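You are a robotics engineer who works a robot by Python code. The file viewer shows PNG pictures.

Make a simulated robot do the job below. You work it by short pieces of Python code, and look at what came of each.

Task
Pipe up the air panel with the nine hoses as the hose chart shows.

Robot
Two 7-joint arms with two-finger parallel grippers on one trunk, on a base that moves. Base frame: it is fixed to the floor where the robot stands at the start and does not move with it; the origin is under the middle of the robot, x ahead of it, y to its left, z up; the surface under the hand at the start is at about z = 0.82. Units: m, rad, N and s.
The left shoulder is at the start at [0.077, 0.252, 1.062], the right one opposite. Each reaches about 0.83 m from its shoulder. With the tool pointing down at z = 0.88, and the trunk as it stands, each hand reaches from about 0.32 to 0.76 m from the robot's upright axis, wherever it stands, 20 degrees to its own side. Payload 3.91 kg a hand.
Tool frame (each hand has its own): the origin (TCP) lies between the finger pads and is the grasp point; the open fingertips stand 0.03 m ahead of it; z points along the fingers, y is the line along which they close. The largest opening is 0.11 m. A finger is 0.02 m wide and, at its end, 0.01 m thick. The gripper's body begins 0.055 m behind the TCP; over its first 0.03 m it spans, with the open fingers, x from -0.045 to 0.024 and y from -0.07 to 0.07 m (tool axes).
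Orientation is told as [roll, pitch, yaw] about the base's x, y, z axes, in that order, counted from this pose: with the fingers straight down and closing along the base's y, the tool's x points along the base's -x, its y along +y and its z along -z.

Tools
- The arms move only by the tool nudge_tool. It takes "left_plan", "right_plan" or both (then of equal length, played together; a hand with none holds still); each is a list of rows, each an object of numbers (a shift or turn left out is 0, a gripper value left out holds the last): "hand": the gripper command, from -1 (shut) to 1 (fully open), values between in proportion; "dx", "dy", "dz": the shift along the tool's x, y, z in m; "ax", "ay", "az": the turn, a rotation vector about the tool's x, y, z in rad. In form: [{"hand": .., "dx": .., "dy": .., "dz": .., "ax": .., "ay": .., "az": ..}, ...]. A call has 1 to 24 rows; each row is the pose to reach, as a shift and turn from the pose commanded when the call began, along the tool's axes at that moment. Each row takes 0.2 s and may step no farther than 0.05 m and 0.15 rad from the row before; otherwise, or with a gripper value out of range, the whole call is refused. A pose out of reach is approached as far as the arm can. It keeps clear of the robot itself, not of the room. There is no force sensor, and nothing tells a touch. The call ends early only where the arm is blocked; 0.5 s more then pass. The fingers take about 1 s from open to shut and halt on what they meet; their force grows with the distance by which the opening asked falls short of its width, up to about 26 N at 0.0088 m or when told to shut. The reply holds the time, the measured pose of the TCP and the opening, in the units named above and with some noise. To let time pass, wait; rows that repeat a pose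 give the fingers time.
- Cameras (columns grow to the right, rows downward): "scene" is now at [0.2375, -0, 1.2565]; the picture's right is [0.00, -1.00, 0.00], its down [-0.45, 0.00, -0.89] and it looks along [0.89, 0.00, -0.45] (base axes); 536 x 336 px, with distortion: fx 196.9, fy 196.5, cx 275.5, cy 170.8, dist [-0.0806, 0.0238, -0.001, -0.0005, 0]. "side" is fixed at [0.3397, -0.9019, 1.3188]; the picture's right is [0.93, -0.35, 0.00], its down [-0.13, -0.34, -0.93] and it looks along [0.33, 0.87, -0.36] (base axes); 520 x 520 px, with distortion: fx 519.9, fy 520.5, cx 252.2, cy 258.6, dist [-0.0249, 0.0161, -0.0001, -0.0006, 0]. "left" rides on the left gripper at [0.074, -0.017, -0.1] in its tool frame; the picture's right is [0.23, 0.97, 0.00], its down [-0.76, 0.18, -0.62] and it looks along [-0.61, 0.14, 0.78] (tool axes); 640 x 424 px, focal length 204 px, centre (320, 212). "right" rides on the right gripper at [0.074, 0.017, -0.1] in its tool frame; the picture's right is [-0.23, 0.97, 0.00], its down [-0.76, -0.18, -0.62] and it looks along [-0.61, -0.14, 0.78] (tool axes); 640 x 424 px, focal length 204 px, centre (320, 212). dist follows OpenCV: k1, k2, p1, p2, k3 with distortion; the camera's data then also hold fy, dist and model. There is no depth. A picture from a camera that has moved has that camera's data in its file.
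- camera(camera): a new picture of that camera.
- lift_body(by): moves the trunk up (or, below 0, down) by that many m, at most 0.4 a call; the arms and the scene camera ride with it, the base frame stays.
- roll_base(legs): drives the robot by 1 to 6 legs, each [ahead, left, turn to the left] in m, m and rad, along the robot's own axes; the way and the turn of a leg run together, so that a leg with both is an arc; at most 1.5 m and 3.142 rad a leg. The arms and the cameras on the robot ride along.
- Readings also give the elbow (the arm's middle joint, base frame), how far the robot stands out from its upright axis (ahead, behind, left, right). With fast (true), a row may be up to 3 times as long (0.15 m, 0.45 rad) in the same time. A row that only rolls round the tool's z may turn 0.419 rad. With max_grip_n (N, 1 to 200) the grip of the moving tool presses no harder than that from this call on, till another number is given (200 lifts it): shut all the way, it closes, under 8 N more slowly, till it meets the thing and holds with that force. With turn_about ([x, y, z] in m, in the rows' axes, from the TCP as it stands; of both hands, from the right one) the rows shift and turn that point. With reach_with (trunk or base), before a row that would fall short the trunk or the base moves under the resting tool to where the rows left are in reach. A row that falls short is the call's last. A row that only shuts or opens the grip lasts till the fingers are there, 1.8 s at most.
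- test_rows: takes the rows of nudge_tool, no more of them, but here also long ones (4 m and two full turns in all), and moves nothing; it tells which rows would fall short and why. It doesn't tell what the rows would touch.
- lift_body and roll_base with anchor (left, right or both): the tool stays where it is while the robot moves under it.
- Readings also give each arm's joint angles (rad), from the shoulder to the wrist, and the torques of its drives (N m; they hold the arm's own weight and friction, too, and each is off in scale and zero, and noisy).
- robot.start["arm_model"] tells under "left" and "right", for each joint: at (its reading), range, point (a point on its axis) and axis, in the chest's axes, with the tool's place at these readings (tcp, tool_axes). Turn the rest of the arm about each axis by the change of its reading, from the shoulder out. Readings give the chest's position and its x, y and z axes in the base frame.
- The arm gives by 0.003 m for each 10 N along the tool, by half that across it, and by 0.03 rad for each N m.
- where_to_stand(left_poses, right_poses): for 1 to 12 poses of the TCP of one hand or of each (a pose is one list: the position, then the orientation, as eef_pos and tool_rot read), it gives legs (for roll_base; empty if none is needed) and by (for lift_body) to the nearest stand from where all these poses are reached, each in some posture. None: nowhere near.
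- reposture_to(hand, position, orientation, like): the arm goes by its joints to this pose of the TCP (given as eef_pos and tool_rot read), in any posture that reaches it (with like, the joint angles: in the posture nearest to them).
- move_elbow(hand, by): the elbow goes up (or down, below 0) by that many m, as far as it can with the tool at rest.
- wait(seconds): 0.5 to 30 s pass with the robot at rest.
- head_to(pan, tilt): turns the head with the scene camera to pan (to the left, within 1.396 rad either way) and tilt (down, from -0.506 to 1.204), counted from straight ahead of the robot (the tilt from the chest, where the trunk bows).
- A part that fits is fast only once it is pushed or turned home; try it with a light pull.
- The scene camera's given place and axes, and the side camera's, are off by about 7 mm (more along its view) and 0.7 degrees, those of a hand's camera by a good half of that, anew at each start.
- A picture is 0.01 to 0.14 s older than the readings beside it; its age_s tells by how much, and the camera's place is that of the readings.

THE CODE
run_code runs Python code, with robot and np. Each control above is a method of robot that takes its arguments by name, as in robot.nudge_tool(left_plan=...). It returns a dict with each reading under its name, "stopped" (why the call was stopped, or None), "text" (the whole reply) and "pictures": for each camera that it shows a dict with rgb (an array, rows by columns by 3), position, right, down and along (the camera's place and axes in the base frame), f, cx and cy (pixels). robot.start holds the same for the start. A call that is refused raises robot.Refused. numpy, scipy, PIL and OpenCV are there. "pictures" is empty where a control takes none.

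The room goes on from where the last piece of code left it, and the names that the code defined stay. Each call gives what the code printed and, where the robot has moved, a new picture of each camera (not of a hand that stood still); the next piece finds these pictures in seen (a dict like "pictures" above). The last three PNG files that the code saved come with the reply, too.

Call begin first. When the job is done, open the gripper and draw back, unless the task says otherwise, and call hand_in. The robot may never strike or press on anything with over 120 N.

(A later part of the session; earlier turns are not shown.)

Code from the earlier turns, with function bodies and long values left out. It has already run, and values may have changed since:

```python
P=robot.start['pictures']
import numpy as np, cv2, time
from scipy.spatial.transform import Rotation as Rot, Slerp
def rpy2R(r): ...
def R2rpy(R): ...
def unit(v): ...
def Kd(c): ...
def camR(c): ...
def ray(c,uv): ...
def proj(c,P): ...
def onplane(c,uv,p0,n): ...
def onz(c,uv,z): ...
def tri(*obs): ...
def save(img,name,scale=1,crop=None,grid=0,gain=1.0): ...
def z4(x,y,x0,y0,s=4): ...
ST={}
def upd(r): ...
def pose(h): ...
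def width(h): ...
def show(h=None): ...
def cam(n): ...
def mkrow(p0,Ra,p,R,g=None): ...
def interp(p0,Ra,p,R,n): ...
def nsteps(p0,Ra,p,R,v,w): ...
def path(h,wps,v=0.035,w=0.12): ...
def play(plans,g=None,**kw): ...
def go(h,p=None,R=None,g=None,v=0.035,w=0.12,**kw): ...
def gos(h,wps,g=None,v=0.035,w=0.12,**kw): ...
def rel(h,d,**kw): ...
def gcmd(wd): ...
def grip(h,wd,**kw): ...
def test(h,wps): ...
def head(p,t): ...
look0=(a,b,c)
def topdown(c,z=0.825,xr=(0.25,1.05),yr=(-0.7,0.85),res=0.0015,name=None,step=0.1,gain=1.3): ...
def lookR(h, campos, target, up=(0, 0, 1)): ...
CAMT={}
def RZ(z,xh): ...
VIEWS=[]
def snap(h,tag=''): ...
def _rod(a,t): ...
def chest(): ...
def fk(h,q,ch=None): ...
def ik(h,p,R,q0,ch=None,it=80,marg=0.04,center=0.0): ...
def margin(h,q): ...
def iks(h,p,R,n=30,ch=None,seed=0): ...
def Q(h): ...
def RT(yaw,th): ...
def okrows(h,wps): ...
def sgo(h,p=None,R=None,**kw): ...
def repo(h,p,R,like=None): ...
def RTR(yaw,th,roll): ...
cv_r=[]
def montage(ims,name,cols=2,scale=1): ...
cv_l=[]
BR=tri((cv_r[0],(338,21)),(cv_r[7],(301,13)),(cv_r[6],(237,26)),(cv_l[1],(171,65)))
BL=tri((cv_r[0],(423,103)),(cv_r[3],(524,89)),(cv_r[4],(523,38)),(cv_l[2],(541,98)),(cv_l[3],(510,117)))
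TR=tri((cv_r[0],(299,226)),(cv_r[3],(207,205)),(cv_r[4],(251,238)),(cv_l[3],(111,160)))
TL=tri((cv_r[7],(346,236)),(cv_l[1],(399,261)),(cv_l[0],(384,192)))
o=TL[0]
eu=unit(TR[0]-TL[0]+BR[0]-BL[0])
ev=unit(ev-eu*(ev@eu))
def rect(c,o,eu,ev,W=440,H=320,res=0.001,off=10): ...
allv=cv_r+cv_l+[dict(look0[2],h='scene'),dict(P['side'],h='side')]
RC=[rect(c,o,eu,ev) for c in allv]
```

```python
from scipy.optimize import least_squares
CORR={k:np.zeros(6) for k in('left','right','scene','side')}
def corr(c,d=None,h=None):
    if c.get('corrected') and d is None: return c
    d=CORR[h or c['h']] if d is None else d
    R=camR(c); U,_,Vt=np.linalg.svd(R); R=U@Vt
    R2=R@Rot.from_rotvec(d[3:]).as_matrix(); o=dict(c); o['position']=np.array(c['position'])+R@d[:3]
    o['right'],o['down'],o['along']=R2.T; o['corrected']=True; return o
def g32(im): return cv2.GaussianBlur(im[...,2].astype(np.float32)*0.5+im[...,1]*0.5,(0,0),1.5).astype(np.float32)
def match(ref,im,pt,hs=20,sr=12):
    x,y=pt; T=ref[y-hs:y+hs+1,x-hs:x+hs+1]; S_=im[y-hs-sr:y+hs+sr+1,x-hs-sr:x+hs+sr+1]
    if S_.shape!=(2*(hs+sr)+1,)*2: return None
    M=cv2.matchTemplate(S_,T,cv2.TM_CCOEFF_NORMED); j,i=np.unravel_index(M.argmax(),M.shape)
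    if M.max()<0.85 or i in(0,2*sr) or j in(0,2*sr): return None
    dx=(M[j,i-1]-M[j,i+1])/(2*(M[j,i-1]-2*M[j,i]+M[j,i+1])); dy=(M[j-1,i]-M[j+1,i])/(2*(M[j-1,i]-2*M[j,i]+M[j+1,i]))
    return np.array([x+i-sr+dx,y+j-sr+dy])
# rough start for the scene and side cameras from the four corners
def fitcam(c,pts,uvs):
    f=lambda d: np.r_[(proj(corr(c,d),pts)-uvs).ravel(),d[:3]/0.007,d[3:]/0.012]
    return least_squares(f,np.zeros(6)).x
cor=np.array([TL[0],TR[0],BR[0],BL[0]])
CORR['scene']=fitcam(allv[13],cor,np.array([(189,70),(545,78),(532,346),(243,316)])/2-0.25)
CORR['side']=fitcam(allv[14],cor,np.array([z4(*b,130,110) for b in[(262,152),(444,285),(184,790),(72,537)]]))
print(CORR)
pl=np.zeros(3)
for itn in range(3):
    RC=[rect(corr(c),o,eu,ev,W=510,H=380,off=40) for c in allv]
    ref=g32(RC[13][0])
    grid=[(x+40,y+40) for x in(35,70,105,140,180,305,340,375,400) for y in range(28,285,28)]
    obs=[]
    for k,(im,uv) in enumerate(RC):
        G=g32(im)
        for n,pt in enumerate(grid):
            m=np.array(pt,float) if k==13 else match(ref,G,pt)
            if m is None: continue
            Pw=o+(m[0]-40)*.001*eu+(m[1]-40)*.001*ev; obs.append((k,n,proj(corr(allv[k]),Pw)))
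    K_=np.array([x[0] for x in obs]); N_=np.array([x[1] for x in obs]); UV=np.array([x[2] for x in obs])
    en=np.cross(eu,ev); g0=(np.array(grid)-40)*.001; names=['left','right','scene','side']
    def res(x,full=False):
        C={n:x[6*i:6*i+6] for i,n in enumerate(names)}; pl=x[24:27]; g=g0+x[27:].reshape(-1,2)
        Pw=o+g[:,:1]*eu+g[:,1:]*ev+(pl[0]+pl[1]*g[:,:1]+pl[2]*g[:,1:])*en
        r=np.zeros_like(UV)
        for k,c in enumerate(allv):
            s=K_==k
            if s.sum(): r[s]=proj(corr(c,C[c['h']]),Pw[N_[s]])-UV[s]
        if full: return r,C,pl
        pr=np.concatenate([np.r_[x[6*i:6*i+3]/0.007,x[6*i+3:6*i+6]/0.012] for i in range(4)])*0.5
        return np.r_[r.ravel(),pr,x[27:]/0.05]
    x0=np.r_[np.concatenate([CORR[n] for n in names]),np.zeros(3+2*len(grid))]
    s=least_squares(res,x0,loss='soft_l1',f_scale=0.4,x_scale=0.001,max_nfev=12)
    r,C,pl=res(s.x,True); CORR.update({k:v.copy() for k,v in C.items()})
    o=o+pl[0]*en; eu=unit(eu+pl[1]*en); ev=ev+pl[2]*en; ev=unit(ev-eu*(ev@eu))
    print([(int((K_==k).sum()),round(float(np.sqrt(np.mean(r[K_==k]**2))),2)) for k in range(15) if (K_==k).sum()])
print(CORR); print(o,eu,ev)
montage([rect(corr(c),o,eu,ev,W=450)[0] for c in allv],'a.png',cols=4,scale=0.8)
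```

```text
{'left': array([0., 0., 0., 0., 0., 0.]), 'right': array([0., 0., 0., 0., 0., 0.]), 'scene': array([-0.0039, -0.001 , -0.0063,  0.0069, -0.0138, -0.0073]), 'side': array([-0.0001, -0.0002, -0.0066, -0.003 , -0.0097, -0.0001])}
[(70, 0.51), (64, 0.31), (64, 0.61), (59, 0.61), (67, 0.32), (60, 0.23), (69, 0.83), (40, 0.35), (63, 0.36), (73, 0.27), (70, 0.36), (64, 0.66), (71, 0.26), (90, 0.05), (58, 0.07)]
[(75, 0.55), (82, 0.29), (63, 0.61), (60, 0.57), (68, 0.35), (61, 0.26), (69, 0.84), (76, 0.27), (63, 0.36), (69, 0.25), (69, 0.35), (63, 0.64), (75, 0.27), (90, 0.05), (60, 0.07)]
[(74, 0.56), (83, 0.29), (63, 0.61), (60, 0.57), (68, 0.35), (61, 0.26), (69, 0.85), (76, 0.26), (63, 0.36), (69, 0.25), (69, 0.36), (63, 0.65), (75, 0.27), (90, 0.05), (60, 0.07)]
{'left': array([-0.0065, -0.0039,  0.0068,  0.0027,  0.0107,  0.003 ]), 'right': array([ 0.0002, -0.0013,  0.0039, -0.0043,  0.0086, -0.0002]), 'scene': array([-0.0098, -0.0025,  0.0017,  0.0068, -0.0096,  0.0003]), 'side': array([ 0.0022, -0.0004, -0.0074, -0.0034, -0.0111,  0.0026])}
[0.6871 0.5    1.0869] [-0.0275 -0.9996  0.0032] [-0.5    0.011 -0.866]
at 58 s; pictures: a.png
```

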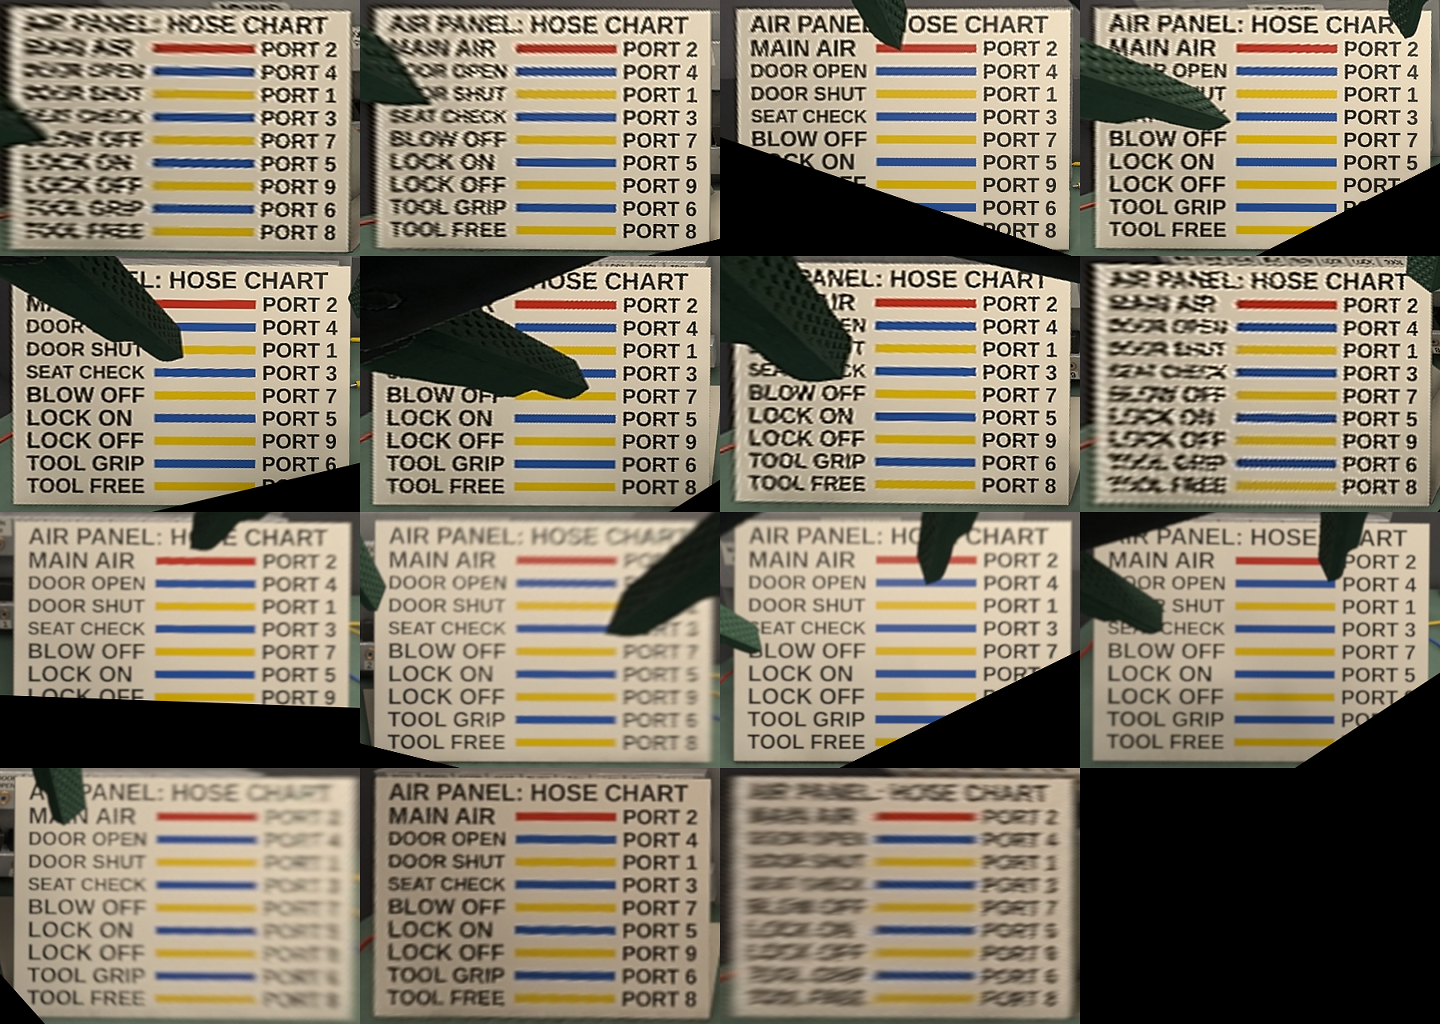

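```python
for c in cv_r+cv_l:
    h=c['h']; print(h,c['tR'].T@(c['position']-c['tp']),Rot.from_matrix(CAMT[h][1].T@c['tR'].T@camR(c)).as_rotvec(),c['age_s'])
for i in range(4):
    c=snap('right'); print(c['position'],c['along'],ST['right_eef_pos'],ST['right_tool_rot'],ST['right_joint angles'])
# per-view free pose
r,C,pl=res(s.x,True); g=g0+s.x[27:].reshape(-1,2); Pw=o+g[:,:1]*eu+g[:,1:]*ev
for k,c in enumerate(allv[:13]):
    m=K_==k
    f=lambda d: (proj(corr(c,d),Pw[N_[m]])-UV[m]).ravel()
    ss=least_squares(f,CORR[c['h']],x_scale=0.001); print(k,ss.x,np.sqrt(np.mean(ss.fun**2)).round(2))
```

```text
right [ 0.075   0.0155 -0.1011] [-0.0002  0.0038  0.001 ] 0.128
right [ 0.0736  0.0154 -0.1001] [-0.0004  0.0036  0.0007] 0.131
right [ 0.0719  0.0146 -0.0995] [-0.0014  0.0052 -0.0019] 0.135
right [ 0.072   0.0153 -0.1015] [-0.0004 -0.0006  0.0016] 0.107
right [ 0.0735  0.016  -0.1014] [-0.005   0.0019 -0.0023] 0.128
right [ 0.0748  0.0159 -0.1004] [-0.0006  0.0015  0.0013] 0.115
right [ 0.0723  0.0158 -0.1016] [-0.0014  0.0024 -0.0027] 0.119
right [ 0.0748  0.0155 -0.1   ] [ 0.0005 -0.0014 -0.0015] 0.107
left [ 0.0744 -0.0181 -0.0999] [0.0007 0.0049 0.0007] 0.105
left [ 0.0729 -0.0186 -0.1012] [0.0039 0.0067 0.0018] 0.109
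left [ 0.0737 -0.0169 -0.1025] [ 0.0015 -0.0033 -0.0004] 0.13
left [ 0.074  -0.018  -0.0994] [-0.0021  0.0025 -0.0005] 0.118
left [ 0.0738 -0.0194 -0.1002] [0.0005 0.0047 0.0007] 0.124
[ 0.4035 -0.3054  1.1681] [ 0.9272  0.0214 -0.374 ] [0.5201, -0.3006, 1.1164] [-0.003, -0.523, 0.18] [2.189, 0.99, -0.949, 1.925, 1.475, -1.805, 0.696]
[ 0.4035 -0.3054  1.1681] [ 0.9272  0.0214 -0.374 ] [0.5201, -0.3006, 1.1164] [-0.003, -0.523, 0.18] [2.189, 0.99, -0.949, 1.925, 1.475, -1.805, 0.696]
[ 0.4035 -0.3054  1.1681] [ 0.9272  0.0214 -0.374 ] [0.5201, -0.3006, 1.1164] [-0.003, -0.523, 0.18] [2.189, 0.99, -0.949, 1.925, 1.475, -1.805, 0.696]
[ 0.4035 -0.3054  1.1681] [ 0.9272  0.0214 -0.374 ] [0.5201, -0.3006, 1.1164] [-0.003, -0.523, 0.18] [2.189, 0.99, -0.949, 1.925, 1.475, -1.805, 0.696]
0 [-0.0007  0.0007  0.0061 -0.0005  0.0087 -0.0002] 0.06
1 [-0.0002  0.0002  0.0042 -0.0004  0.0098  0.0025] 0.08
2 [0.0003 0.0009 0.0036 0.0044 0.0067 0.0039] 0.09
3 [ 0.0011 -0.0006  0.0045 -0.0016  0.0087  0.0011] 0.07
4 [ 0.0002 -0.0004  0.0053  0.0016  0.0071  0.0013] 0.07
5 [ 0.0005  0.0001  0.0045 -0.0008  0.0075 -0.0012] 0.06
6 [-0.0003 -0.0005  0.0044  0.0032  0.0087  0.0003] 0.07
7 [-0.0003  0.0004  0.0046 -0.0009  0.0106  0.0008] 0.06
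8 [-0.0071 -0.0023  0.0072  0.0061  0.011   0.003 ] 0.08
9 [-0.0063 -0.0031  0.0072  0.0051  0.011   0.004 ] 0.09
10 [-0.0064 -0.0043  0.0071  0.0022  0.0106  0.0055] 0.11
11 [-0.0068 -0.0031  0.0063  0.0052  0.0093  0.0013] 0.1
12 [-0.0072 -0.0029  0.0074  0.0049  0.0146  0.0008] 0.08
at 58 s; pictures: none, as the robot has not moved
```

```python
CHART0=dict(o=o.copy(),eu=eu.copy(),ev=ev.copy()); CHREF=rect(corr(allv[13]),o,eu,ev,W=510,H=380,off=40)[0]
def snap(h,tag=''):
    c=cam(h); c=dict(c); c['h']=h; c['tag']=tag
    if h in('left','right'): c['tp'],c['tR']=pose(h); c['q']=Q(h)
    c['base']=list(ST['robot x, y, heading']); c['raw']={k:c[k] for k in('position','right','down','along')}
    c=corr(c); VIEWS.append(c); return c
sgo('right',[0.58,-0.55,1.12],RT(-25,0)); a=snap('right'); show('right')
head(-0.8,0.75); b=snap('scene')
topdown(a,z=0.82,xr=(0.15,1.05),yr=(-1.3,0.1),name='a.png'); topdown(b,z=0.82,xr=(0.15,1.05),yr=(-1.3,0.1),name='b.png')
sgo('right',[0.42,-0.5,1.05],RT(100,10)); c=snap('right'); show('right'); save(c['rgb'][::-1,::-1],'c.png',2,gain=2)
```

```text
right [0.58, -0.5505, 1.1226] [0.005, 0.007, -0.438] w 0.11 q [2.55, 0.724, -1.489, 0.489, 1.396, -2.028, 0.176] elbow [0.3189, -0.452, 1.1797]
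right [0.421, -0.499, 1.0475] [-0.004, -0.172, 1.744] w 0.11 q [2.433, 1.41, -1.41, 1.655, 1.852, -2.0, -1.393] elbow [0.1532, -0.5746, 1.0976]
at 66 s; pictures: scene, right, side, a.png, b.png, c.png
```

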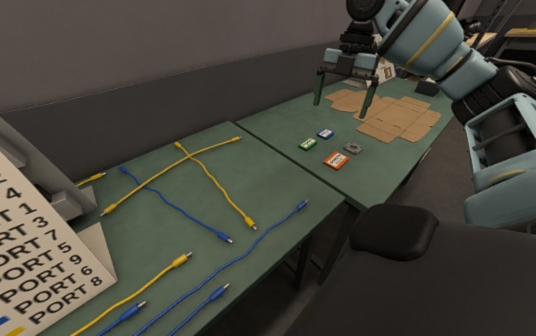

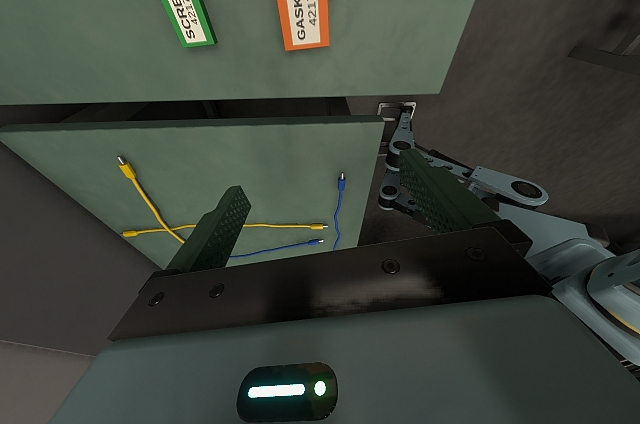

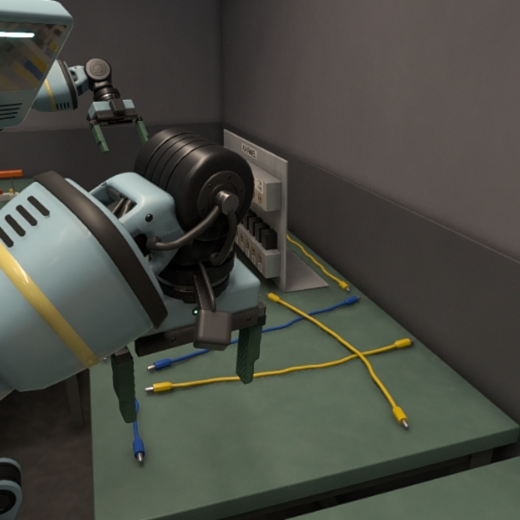

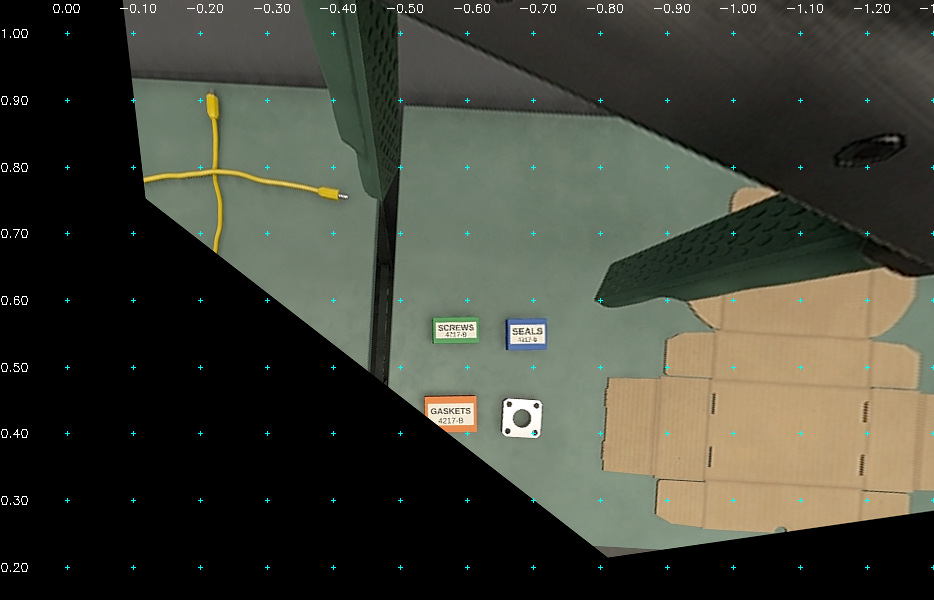

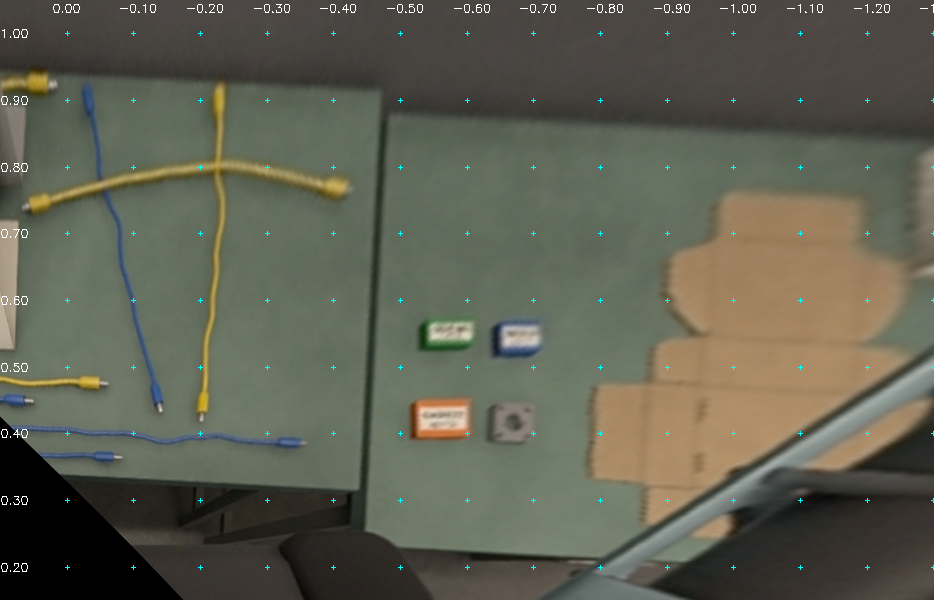

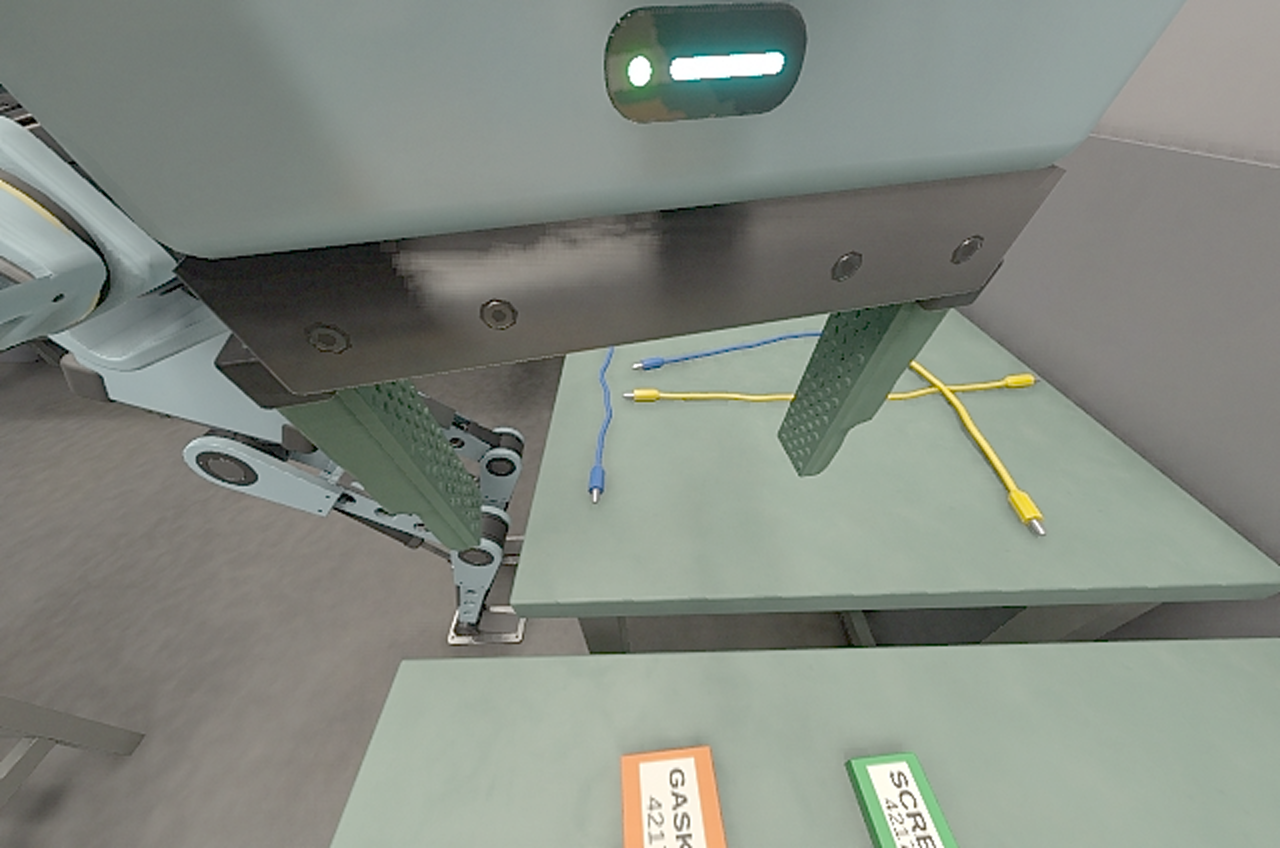

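```python
sgo('right',[0.48,-0.36,1.08],RT(45,40))
sgo('left',[0.5,0.5,1.1],RT(-45,40)); show()
r=upd(robot.move_elbow(hand='left',by=-0.15)); show('left')
head(0,0.75)
r=upd(robot.roll_base(legs=[[0.0,0.285,-0.025]])); print(r['text'])
```

```text
left [0.4994, 0.5021, 1.1008] [-0.002, -0.7, -0.784] w 0.1099 q [0.36, 1.806, 0.468, 1.506, 2.26, -1.321, -0.733] elbow [0.1175, 0.5723, 1.1572]
right [0.479, -0.3597, 1.0783] [0.006, -0.693, 0.782] w 0.11 q [2.363, 1.433, -1.344, 1.97, 1.93, -1.302, -0.185] elbow [0.1451, -0.5759, 1.0942]
left [0.5007, 0.5015, 1.1042] [0.002, -0.704, -0.789] w 0.1099 q [-0.923, 1.728, 2.065, 1.491, 1.974, -1.578, -0.586] elbow [0.1542, 0.5746, 1.081]
clock: 78.3
left_eef_pos: [0.5173, 0.7721, 1.1009]
left_tool_rot: [-0.002, -0.698, -0.814]
left_gripper_width: 0.1099
left_joint angles: [-0.913, 1.733, 2.068, 1.485, 1.97, -1.59, -0.581]
left_joint torques: [9.46, 2.32, 7.53, 0.19, 0.39, 0.49, 0.1]
left_elbow: [0.1755, 0.8548, 1.0759]
right_eef_pos: [0.4736, -0.0889, 1.0786]
right_tool_rot: [0.007, -0.69, 0.756]
right_gripper_width: 0.11
right_joint angles: [2.541, 1.422, -1.477, 1.957, 1.96, -1.319, -0.182]
right_joint torques: [9.66, -4.47, 7.65, -1.3, 0.02, 0.63, -0.12]
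right_elbow: [0.1384, -0.2937, 1.09]
trunk travel left (down, up): [-0.319, 0.195]
robot x, y, heading: [0.0025, 0.2827, -0.026]
stands out: [0.565, 0.313, 0.669, 0.643]
chest position: [0.0642, 0.282, 1.0676]
chest axes: [[0.8423, -0.0216, -0.5385], [0.0259, 0.9997, 0.0003], [0.5383, -0.0142, 0.8426]]
head pan, tilt: [0.0, 0.75]
at 78 s; pictures: scene, right, left, side
```

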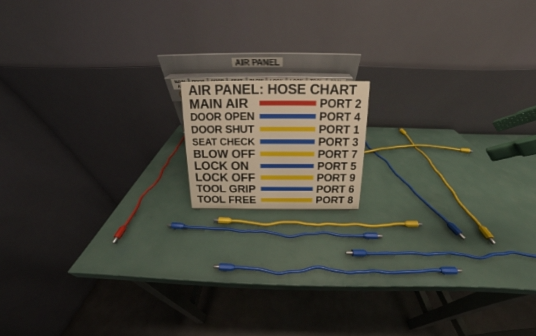

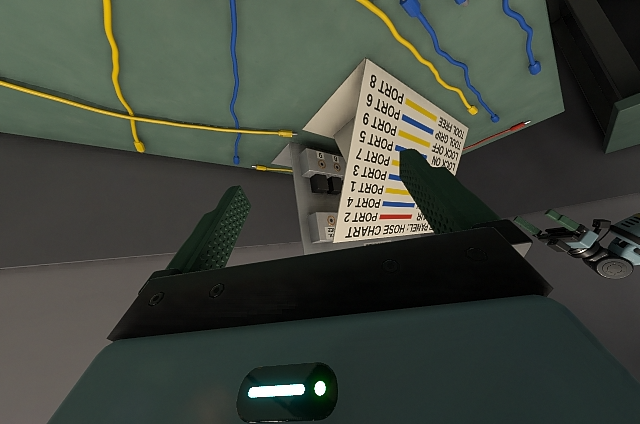

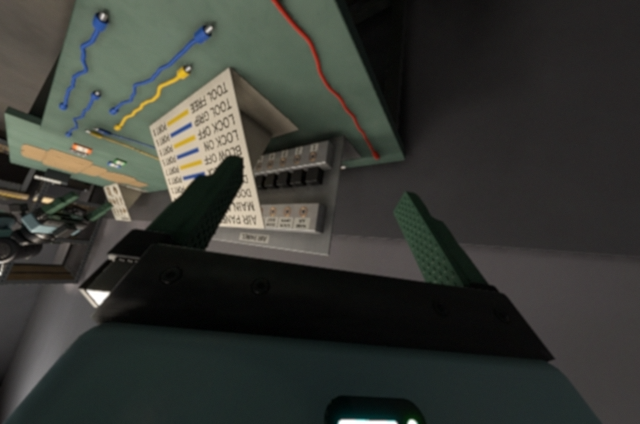

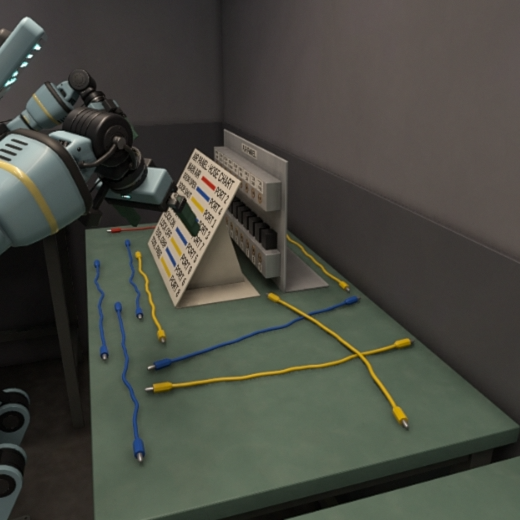

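```python
try:
    p,R=pose('left'); q,ok=ik('left',[0.55,0.68,1.08],RT(-45,45),[2.0,0.9,-1.0,1.49,1.6,-1.4,-0.3]); print(q,ok)
    r=repo('left',[0.55,0.68,1.08],RT(-45,45),q)
except robot.Refused as e: print(e)
show('left')
def chartfit(c,guess=None,sr=12):
    g=guess or CHART0; o,eu,ev=g['o'],g['eu'],g['ev']
    for it in range(2):
        G=g32(rect(c,o,eu,ev,W=510,H=380,off=40)[0]); ref=g32(CHREF); A=[];B=[]
        for pt in grid:
            m=match(ref,G,pt,sr=sr)
            if m is None: continue
            A.append((np.array(pt)-40)*.001); B.append(proj(c,o+(m[0]-40)*.001*eu+(m[1]-40)*.001*ev))
        A=np.array(A);B=np.array(B)
        if len(A)<6: return None
        def f(x):
            R=Rot.from_rotvec(x[3:]).as_matrix(); return (proj(c,o+x[:3]+A[:,:1]*(R@eu)+A[:,1:]*(R@ev))-B).ravel()
        s_=least_squares(f,np.zeros(6),loss='soft_l1',f_scale=0.3,x_scale=0.001); R=Rot.from_rotvec(s_.x[3:]).as_matrix()
        o=o+s_.x[:3]; eu=R@eu; ev=R@ev
    return dict(o=o,eu=eu,ev=ev,n=len(A),rms=float(np.sqrt(np.mean(s_.fun**2))),mid=o+.2125*eu+.15*ev)
print(CHART0, CHART0['o']+.2125*CHART0['eu']+.15*CHART0['ev'])
for h in('left','right','scene','side'): print(h,chartfit(snap(h)))
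save(CHREF,'a.png',2,grid=20)
```

```text
[ 1.9247  1.322  -0.8208  1.7038  1.8694 -1.376  -0.3402] True
left [0.551, 0.6802, 1.0802] [-0.001, -0.785, -0.788] w 0.1099 q [-1.147, 1.824, 2.285, 1.691, 1.88, -1.395, -0.335] elbow [0.2052, 0.8471, 1.0502]
{'o': array([0.6871, 0.5   , 1.0869]), 'eu': array([-0.0275, -0.9996,  0.0032]), 'ev': array([-0.5  ,  0.011, -0.866])} [0.6063 0.2892 0.9576]
left {'o': array([0.6881, 0.4994, 1.0873]), 'eu': array([-0.0251, -0.9997,  0.0078]), 'ev': array([-0.4967,  0.0057, -0.8679]), 'n': 53, 'rms': 0.09053463012798635, 'mid': array([0.6082, 0.2878, 0.9587])}
right {'o': array([0.6851, 0.5005, 1.0889]), 'eu': array([-0.0264, -0.9997,  0.0015]), 'ev': array([-0.4958,  0.0118, -0.8683]), 'n': 57, 'rms': 0.04811203406044801, 'mid': array([0.6051, 0.2898, 0.9589])}
scene {'o': array([0.6873, 0.5006, 1.0866]), 'eu': array([-0.0282, -0.9996,  0.0046]), 'ev': array([-0.4995,  0.0101, -0.8663]), 'n': 90, 'rms': 0.048978170759070926, 'mid': array([0.6064, 0.2897, 0.9576])}
side {'o': array([0.6871, 0.5005, 1.0867]), 'eu': array([-0.0275, -0.9996,  0.0032]), 'ev': array([-0.4995,  0.011 , -0.8662]), 'n': 48, 'rms': 0.06931846620534571, 'mid': array([0.6063, 0.2897, 0.9575])}
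at 85 s; pictures: scene, left, side, a.png
```

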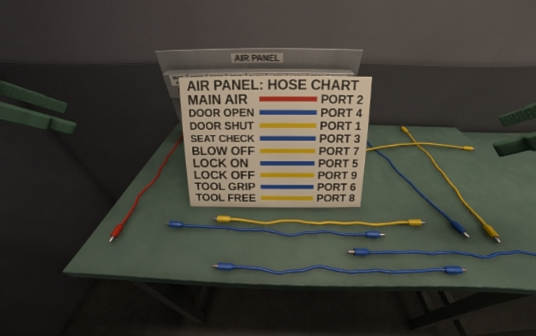

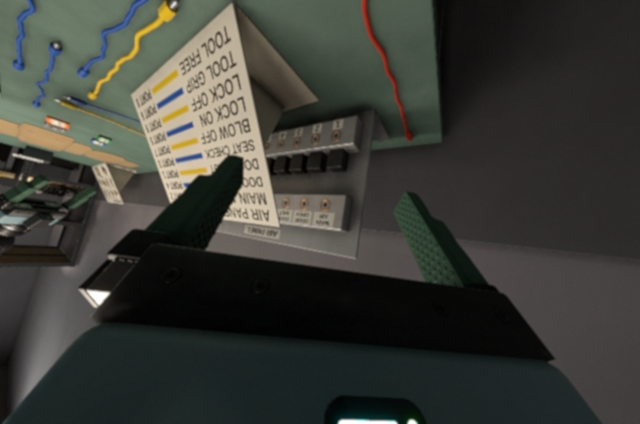

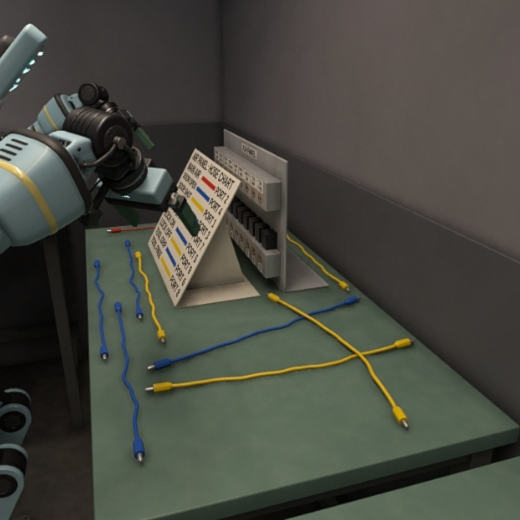

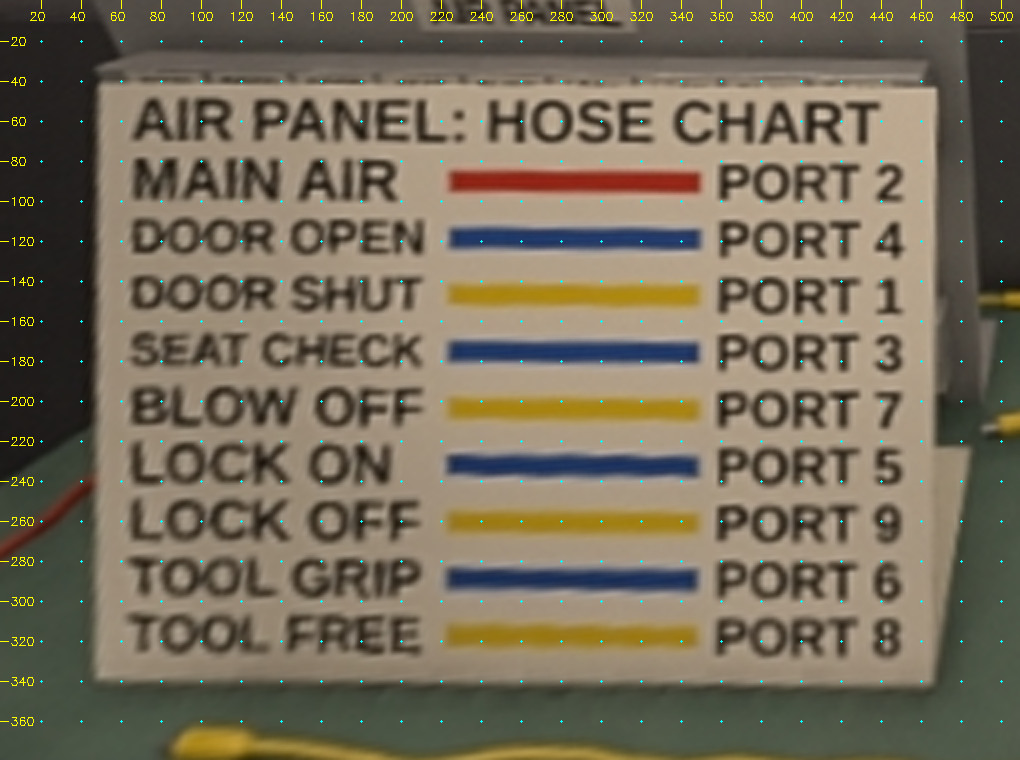

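```python
print(r['text'][:60], r['stopped'])
qa=np.array([-1.0,1.62,2.1,1.69,1.88,-1.39,-0.33]); pa,Ra,_,_=fk('left',qa); print(pa,R2rpy(Ra))
qb=np.array([2.14,1.40,-1.04,1.69,1.88,-1.39,-0.33]); pb,Rb,_,_=fk('left',qb); print(pb,R2rpy(Rb))
for t in np.linspace(0,1,6): print(fk('left',qa+(qb-qa)*t)[0])
try:
    sgo('left',pa,Ra); show('left')
    r=repo('left',pb,Rb,qb); show('left')
except robot.Refused as e: print(e)
```

```text
clock: 84.9
left_eef_pos: [0.551, 0.6802, 1.0802]
left_tool_ None
[0.5141 0.7686 1.0748] [ 0.0137 -0.7355 -0.5906]
[0.5394 0.7155 1.0745] [ 0.0123 -0.7363 -0.711 ]
[0.5141 0.7686 1.0748]
[0.5031 0.7874 1.0757]
[0.4989 0.7951 1.065 ]
[0.5083 0.7803 1.0542]
[0.5259 0.7474 1.0564]
[0.5394 0.7155 1.0745]
left [0.5117, 0.7708, 1.0743] [0.017, -0.738, -0.594] w 0.1099 q [-1.15, 1.611, 2.246, 1.695, 1.88, -1.386, -0.339] elbow [0.1391, 0.8634, 1.0614]
STOPPED: stopped (left hand): the arm was blocked; the commanded pose is now the measured one
left [0.5142, 0.7704, 1.0558] [-0.073, -0.766, -0.536] w 0.1099 q [1.234, 1.492, -0.162, 1.684, 1.894, -1.375, -0.346] elbow [0.1388, 0.863, 1.0449]
at 92 s; pictures: scene, left, side
```

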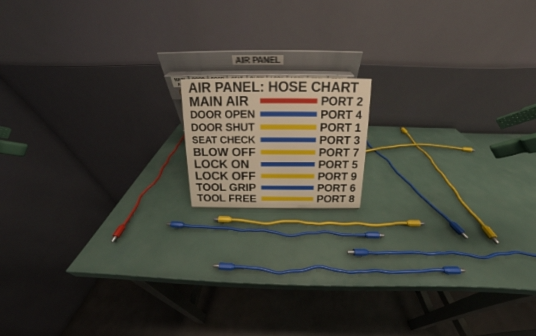

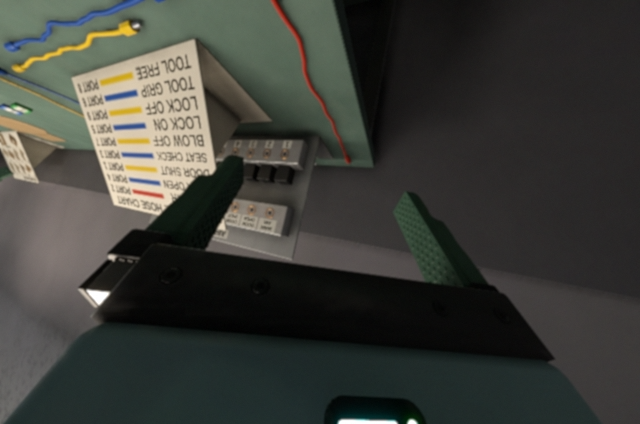

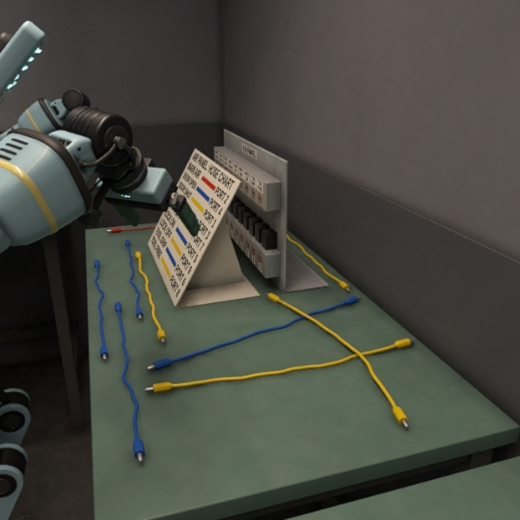

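```python
print(r['text'])
head(1.39,0.5); a=snap('scene'); save(a,'a.png',2,gain=1.5); print(ST['left_joint torques'])
save(look0[1],'b.png',2,gain=1.5)
```

```text
clock: 92.3
left_eef_pos: [0.5142, 0.7704, 1.0558]
left_tool_rot: [-0.073, -0.766, -0.536]
left_gripper_width: 0.1099
left_joint angles: [1.234, 1.492, -0.162, 1.684, 1.894, -1.375, -0.346]
left_joint torques: [7.19, 13.68, 8.23, -0.08, 0.4, 0.69, 0.12]
left_elbow: [0.1388, 0.863, 1.0449]
right_eef_pos: [0.4731, -0.0873, 1.078]
right_tool_rot: [0.008, -0.693, 0.76]
right_gripper_width: 0.11
right_joint angles: [2.67, 1.419, -1.595, 1.95, 1.977, -1.316, -0.183]
right_joint torques: [9.8, -6.26, 7.62, -0.86, -0.03, 0.55, -0.03]
right_elbow: [0.1387, -0.2966, 1.0905]
trunk travel left (down, up): [-0.313, 0.201]
robot x, y, heading: [0.0022, 0.2831, -0.023]
stands out: [0.557, 0.314, 0.663, 0.642]
chest position: [0.0644, 0.2828, 1.0614]
chest axes: [[0.8392, -0.0197, -0.5434], [0.0234, 0.9997, 0.0], [0.5433, -0.0127, 0.8394]]
head pan, tilt: [0.0, 0.75]
stopped (left hand): the arm was blocked; the commanded pose is now the measured one
[7.74, 13.04, 7.89, -0.32, 0.39, 0.65, 0.12]
at 94 s; pictures: scene, side, a.png, b.png
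```

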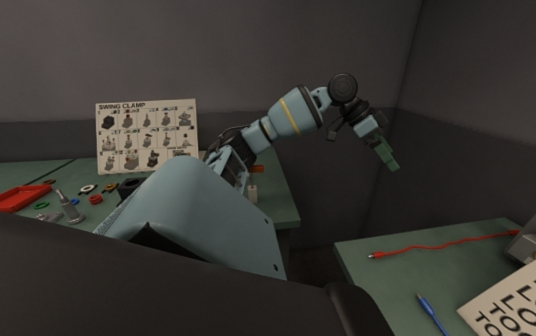

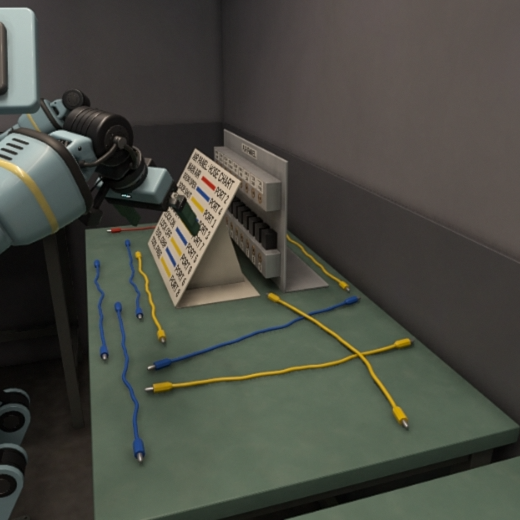

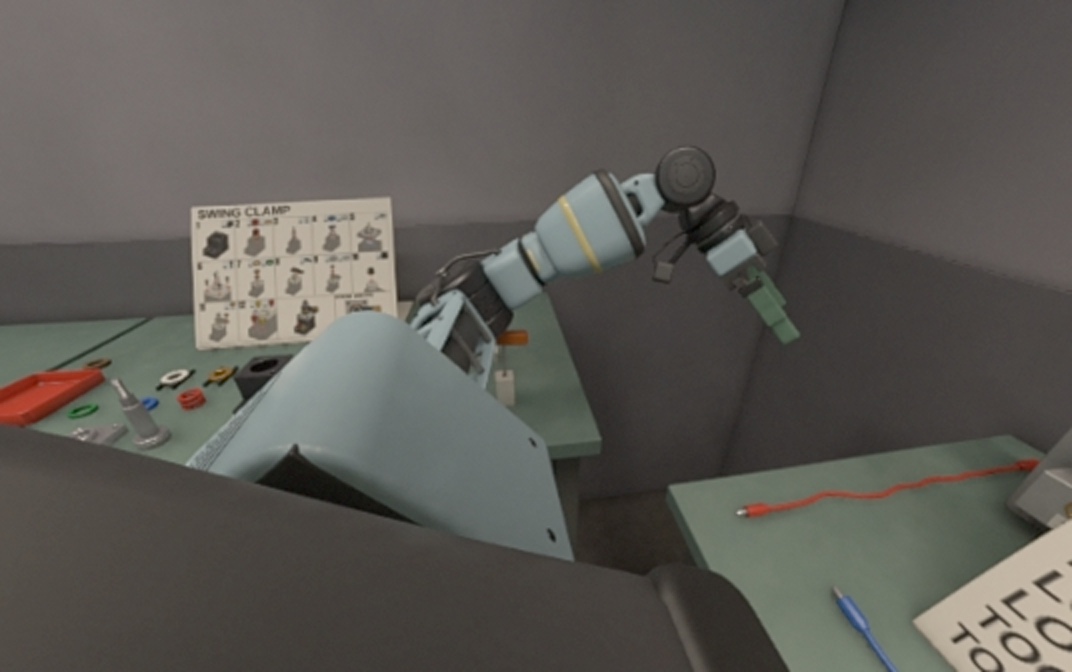

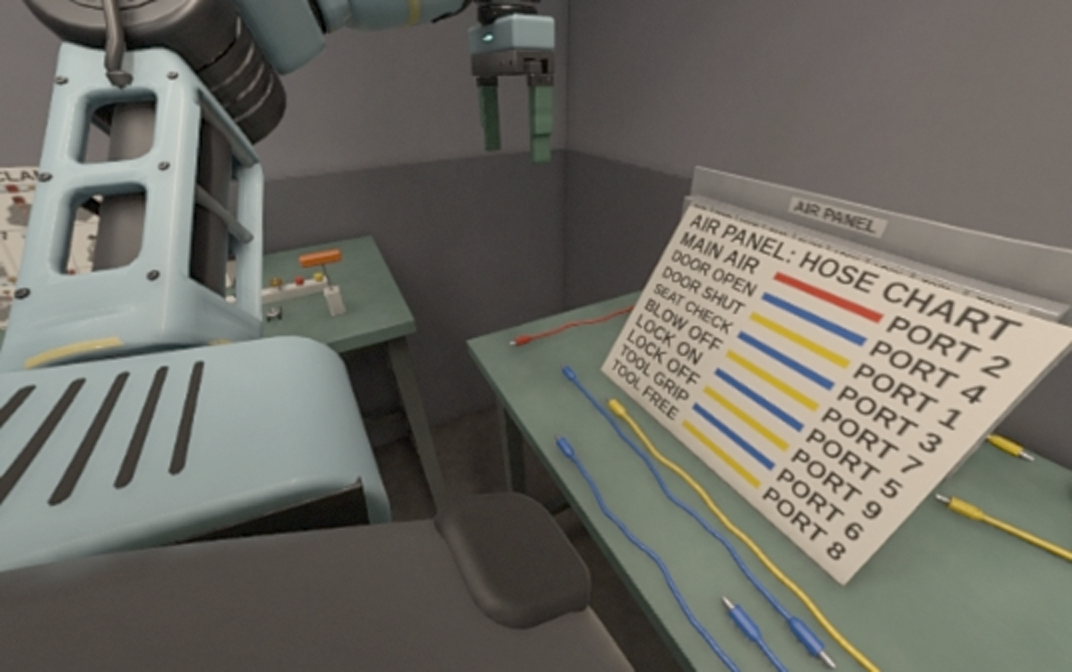

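```python
b=corr(dict(look0[1],h='scene'))
print('handle end',tri((a,(527/2,338/2)),(b,(340/2,257/2))))
print('post',tri((a,(507/2,404/2)),(b,(337/2,314/2))))
print('corner',tri((a,(600/2,440/2)),(b,(415/2,325/2))))
print('far corner',onz(b,(372/2,236/2),0.84))
print(proj(a,fk('left',Q('left'))[2]))
```

```text
handle end (array([0.2161, 0.8861, 0.9747]), array([0.0032, 0.0032]))
post (array([0.1795, 0.8835, 0.8628]), array([0.0035, 0.0035]))
corner (array([0.3096, 0.8036, 0.8348]), array([0.0029, 0.0029]))
far corner [0.3423 1.4119 0.84  ]
[[172.3483 339.1798]
 [188.7884 265.3955]
 [205.4581 211.7961]
 [232.3201 152.4606]
 [265.2641 130.8221]
 [339.2239  90.2981]
 [352.8027 108.1685]]
at 94 s; pictures: none, as the robot has not moved
```

```python
r=upd(robot.roll_base(legs=[[0.0,-0.13,0.0]])); show('left'); print(ST['robot x, y, heading'],ST['left_joint torques'])
a2=snap('scene'); save(a2,'a.png',2,gain=1.5)
print(proj(a2,[[0.2161,0.8861,0.9747],[0.1795,0.8835,0.8628]])*2)
qb=np.array([2.14,1.30,-1.04,1.69,1.88,-1.39,-0.33]); pb,Rb,_,_=fk('left',qb); print(pb)
r=repo('left',pb,Rb,qb); show('left')
```

```text
left [0.5112, 0.6425, 1.0566] [-0.075, -0.765, -0.536] w 0.1099 q [1.234, 1.494, -0.162, 1.684, 1.894, -1.375, -0.346] elbow [0.1361, 0.7357, 1.0447]
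[-0.0002, 0.1527, -0.024] [7.76, 12.43, 8.33, -0.5, 0.47, 0.64, 0.08]
[[516.3255 304.825 ]
 [499.6622 362.6729]]
[0.5489 0.5426 1.0804]
left [0.5498, 0.5426, 1.0813] [0.017, -0.739, -0.815] w 0.1099 q [1.986, 1.279, -0.864, 1.695, 1.84, -1.428, -0.325] elbow [0.2093, 0.7166, 1.0561]
at 99 s; pictures: scene, right, left, side, a.png
```

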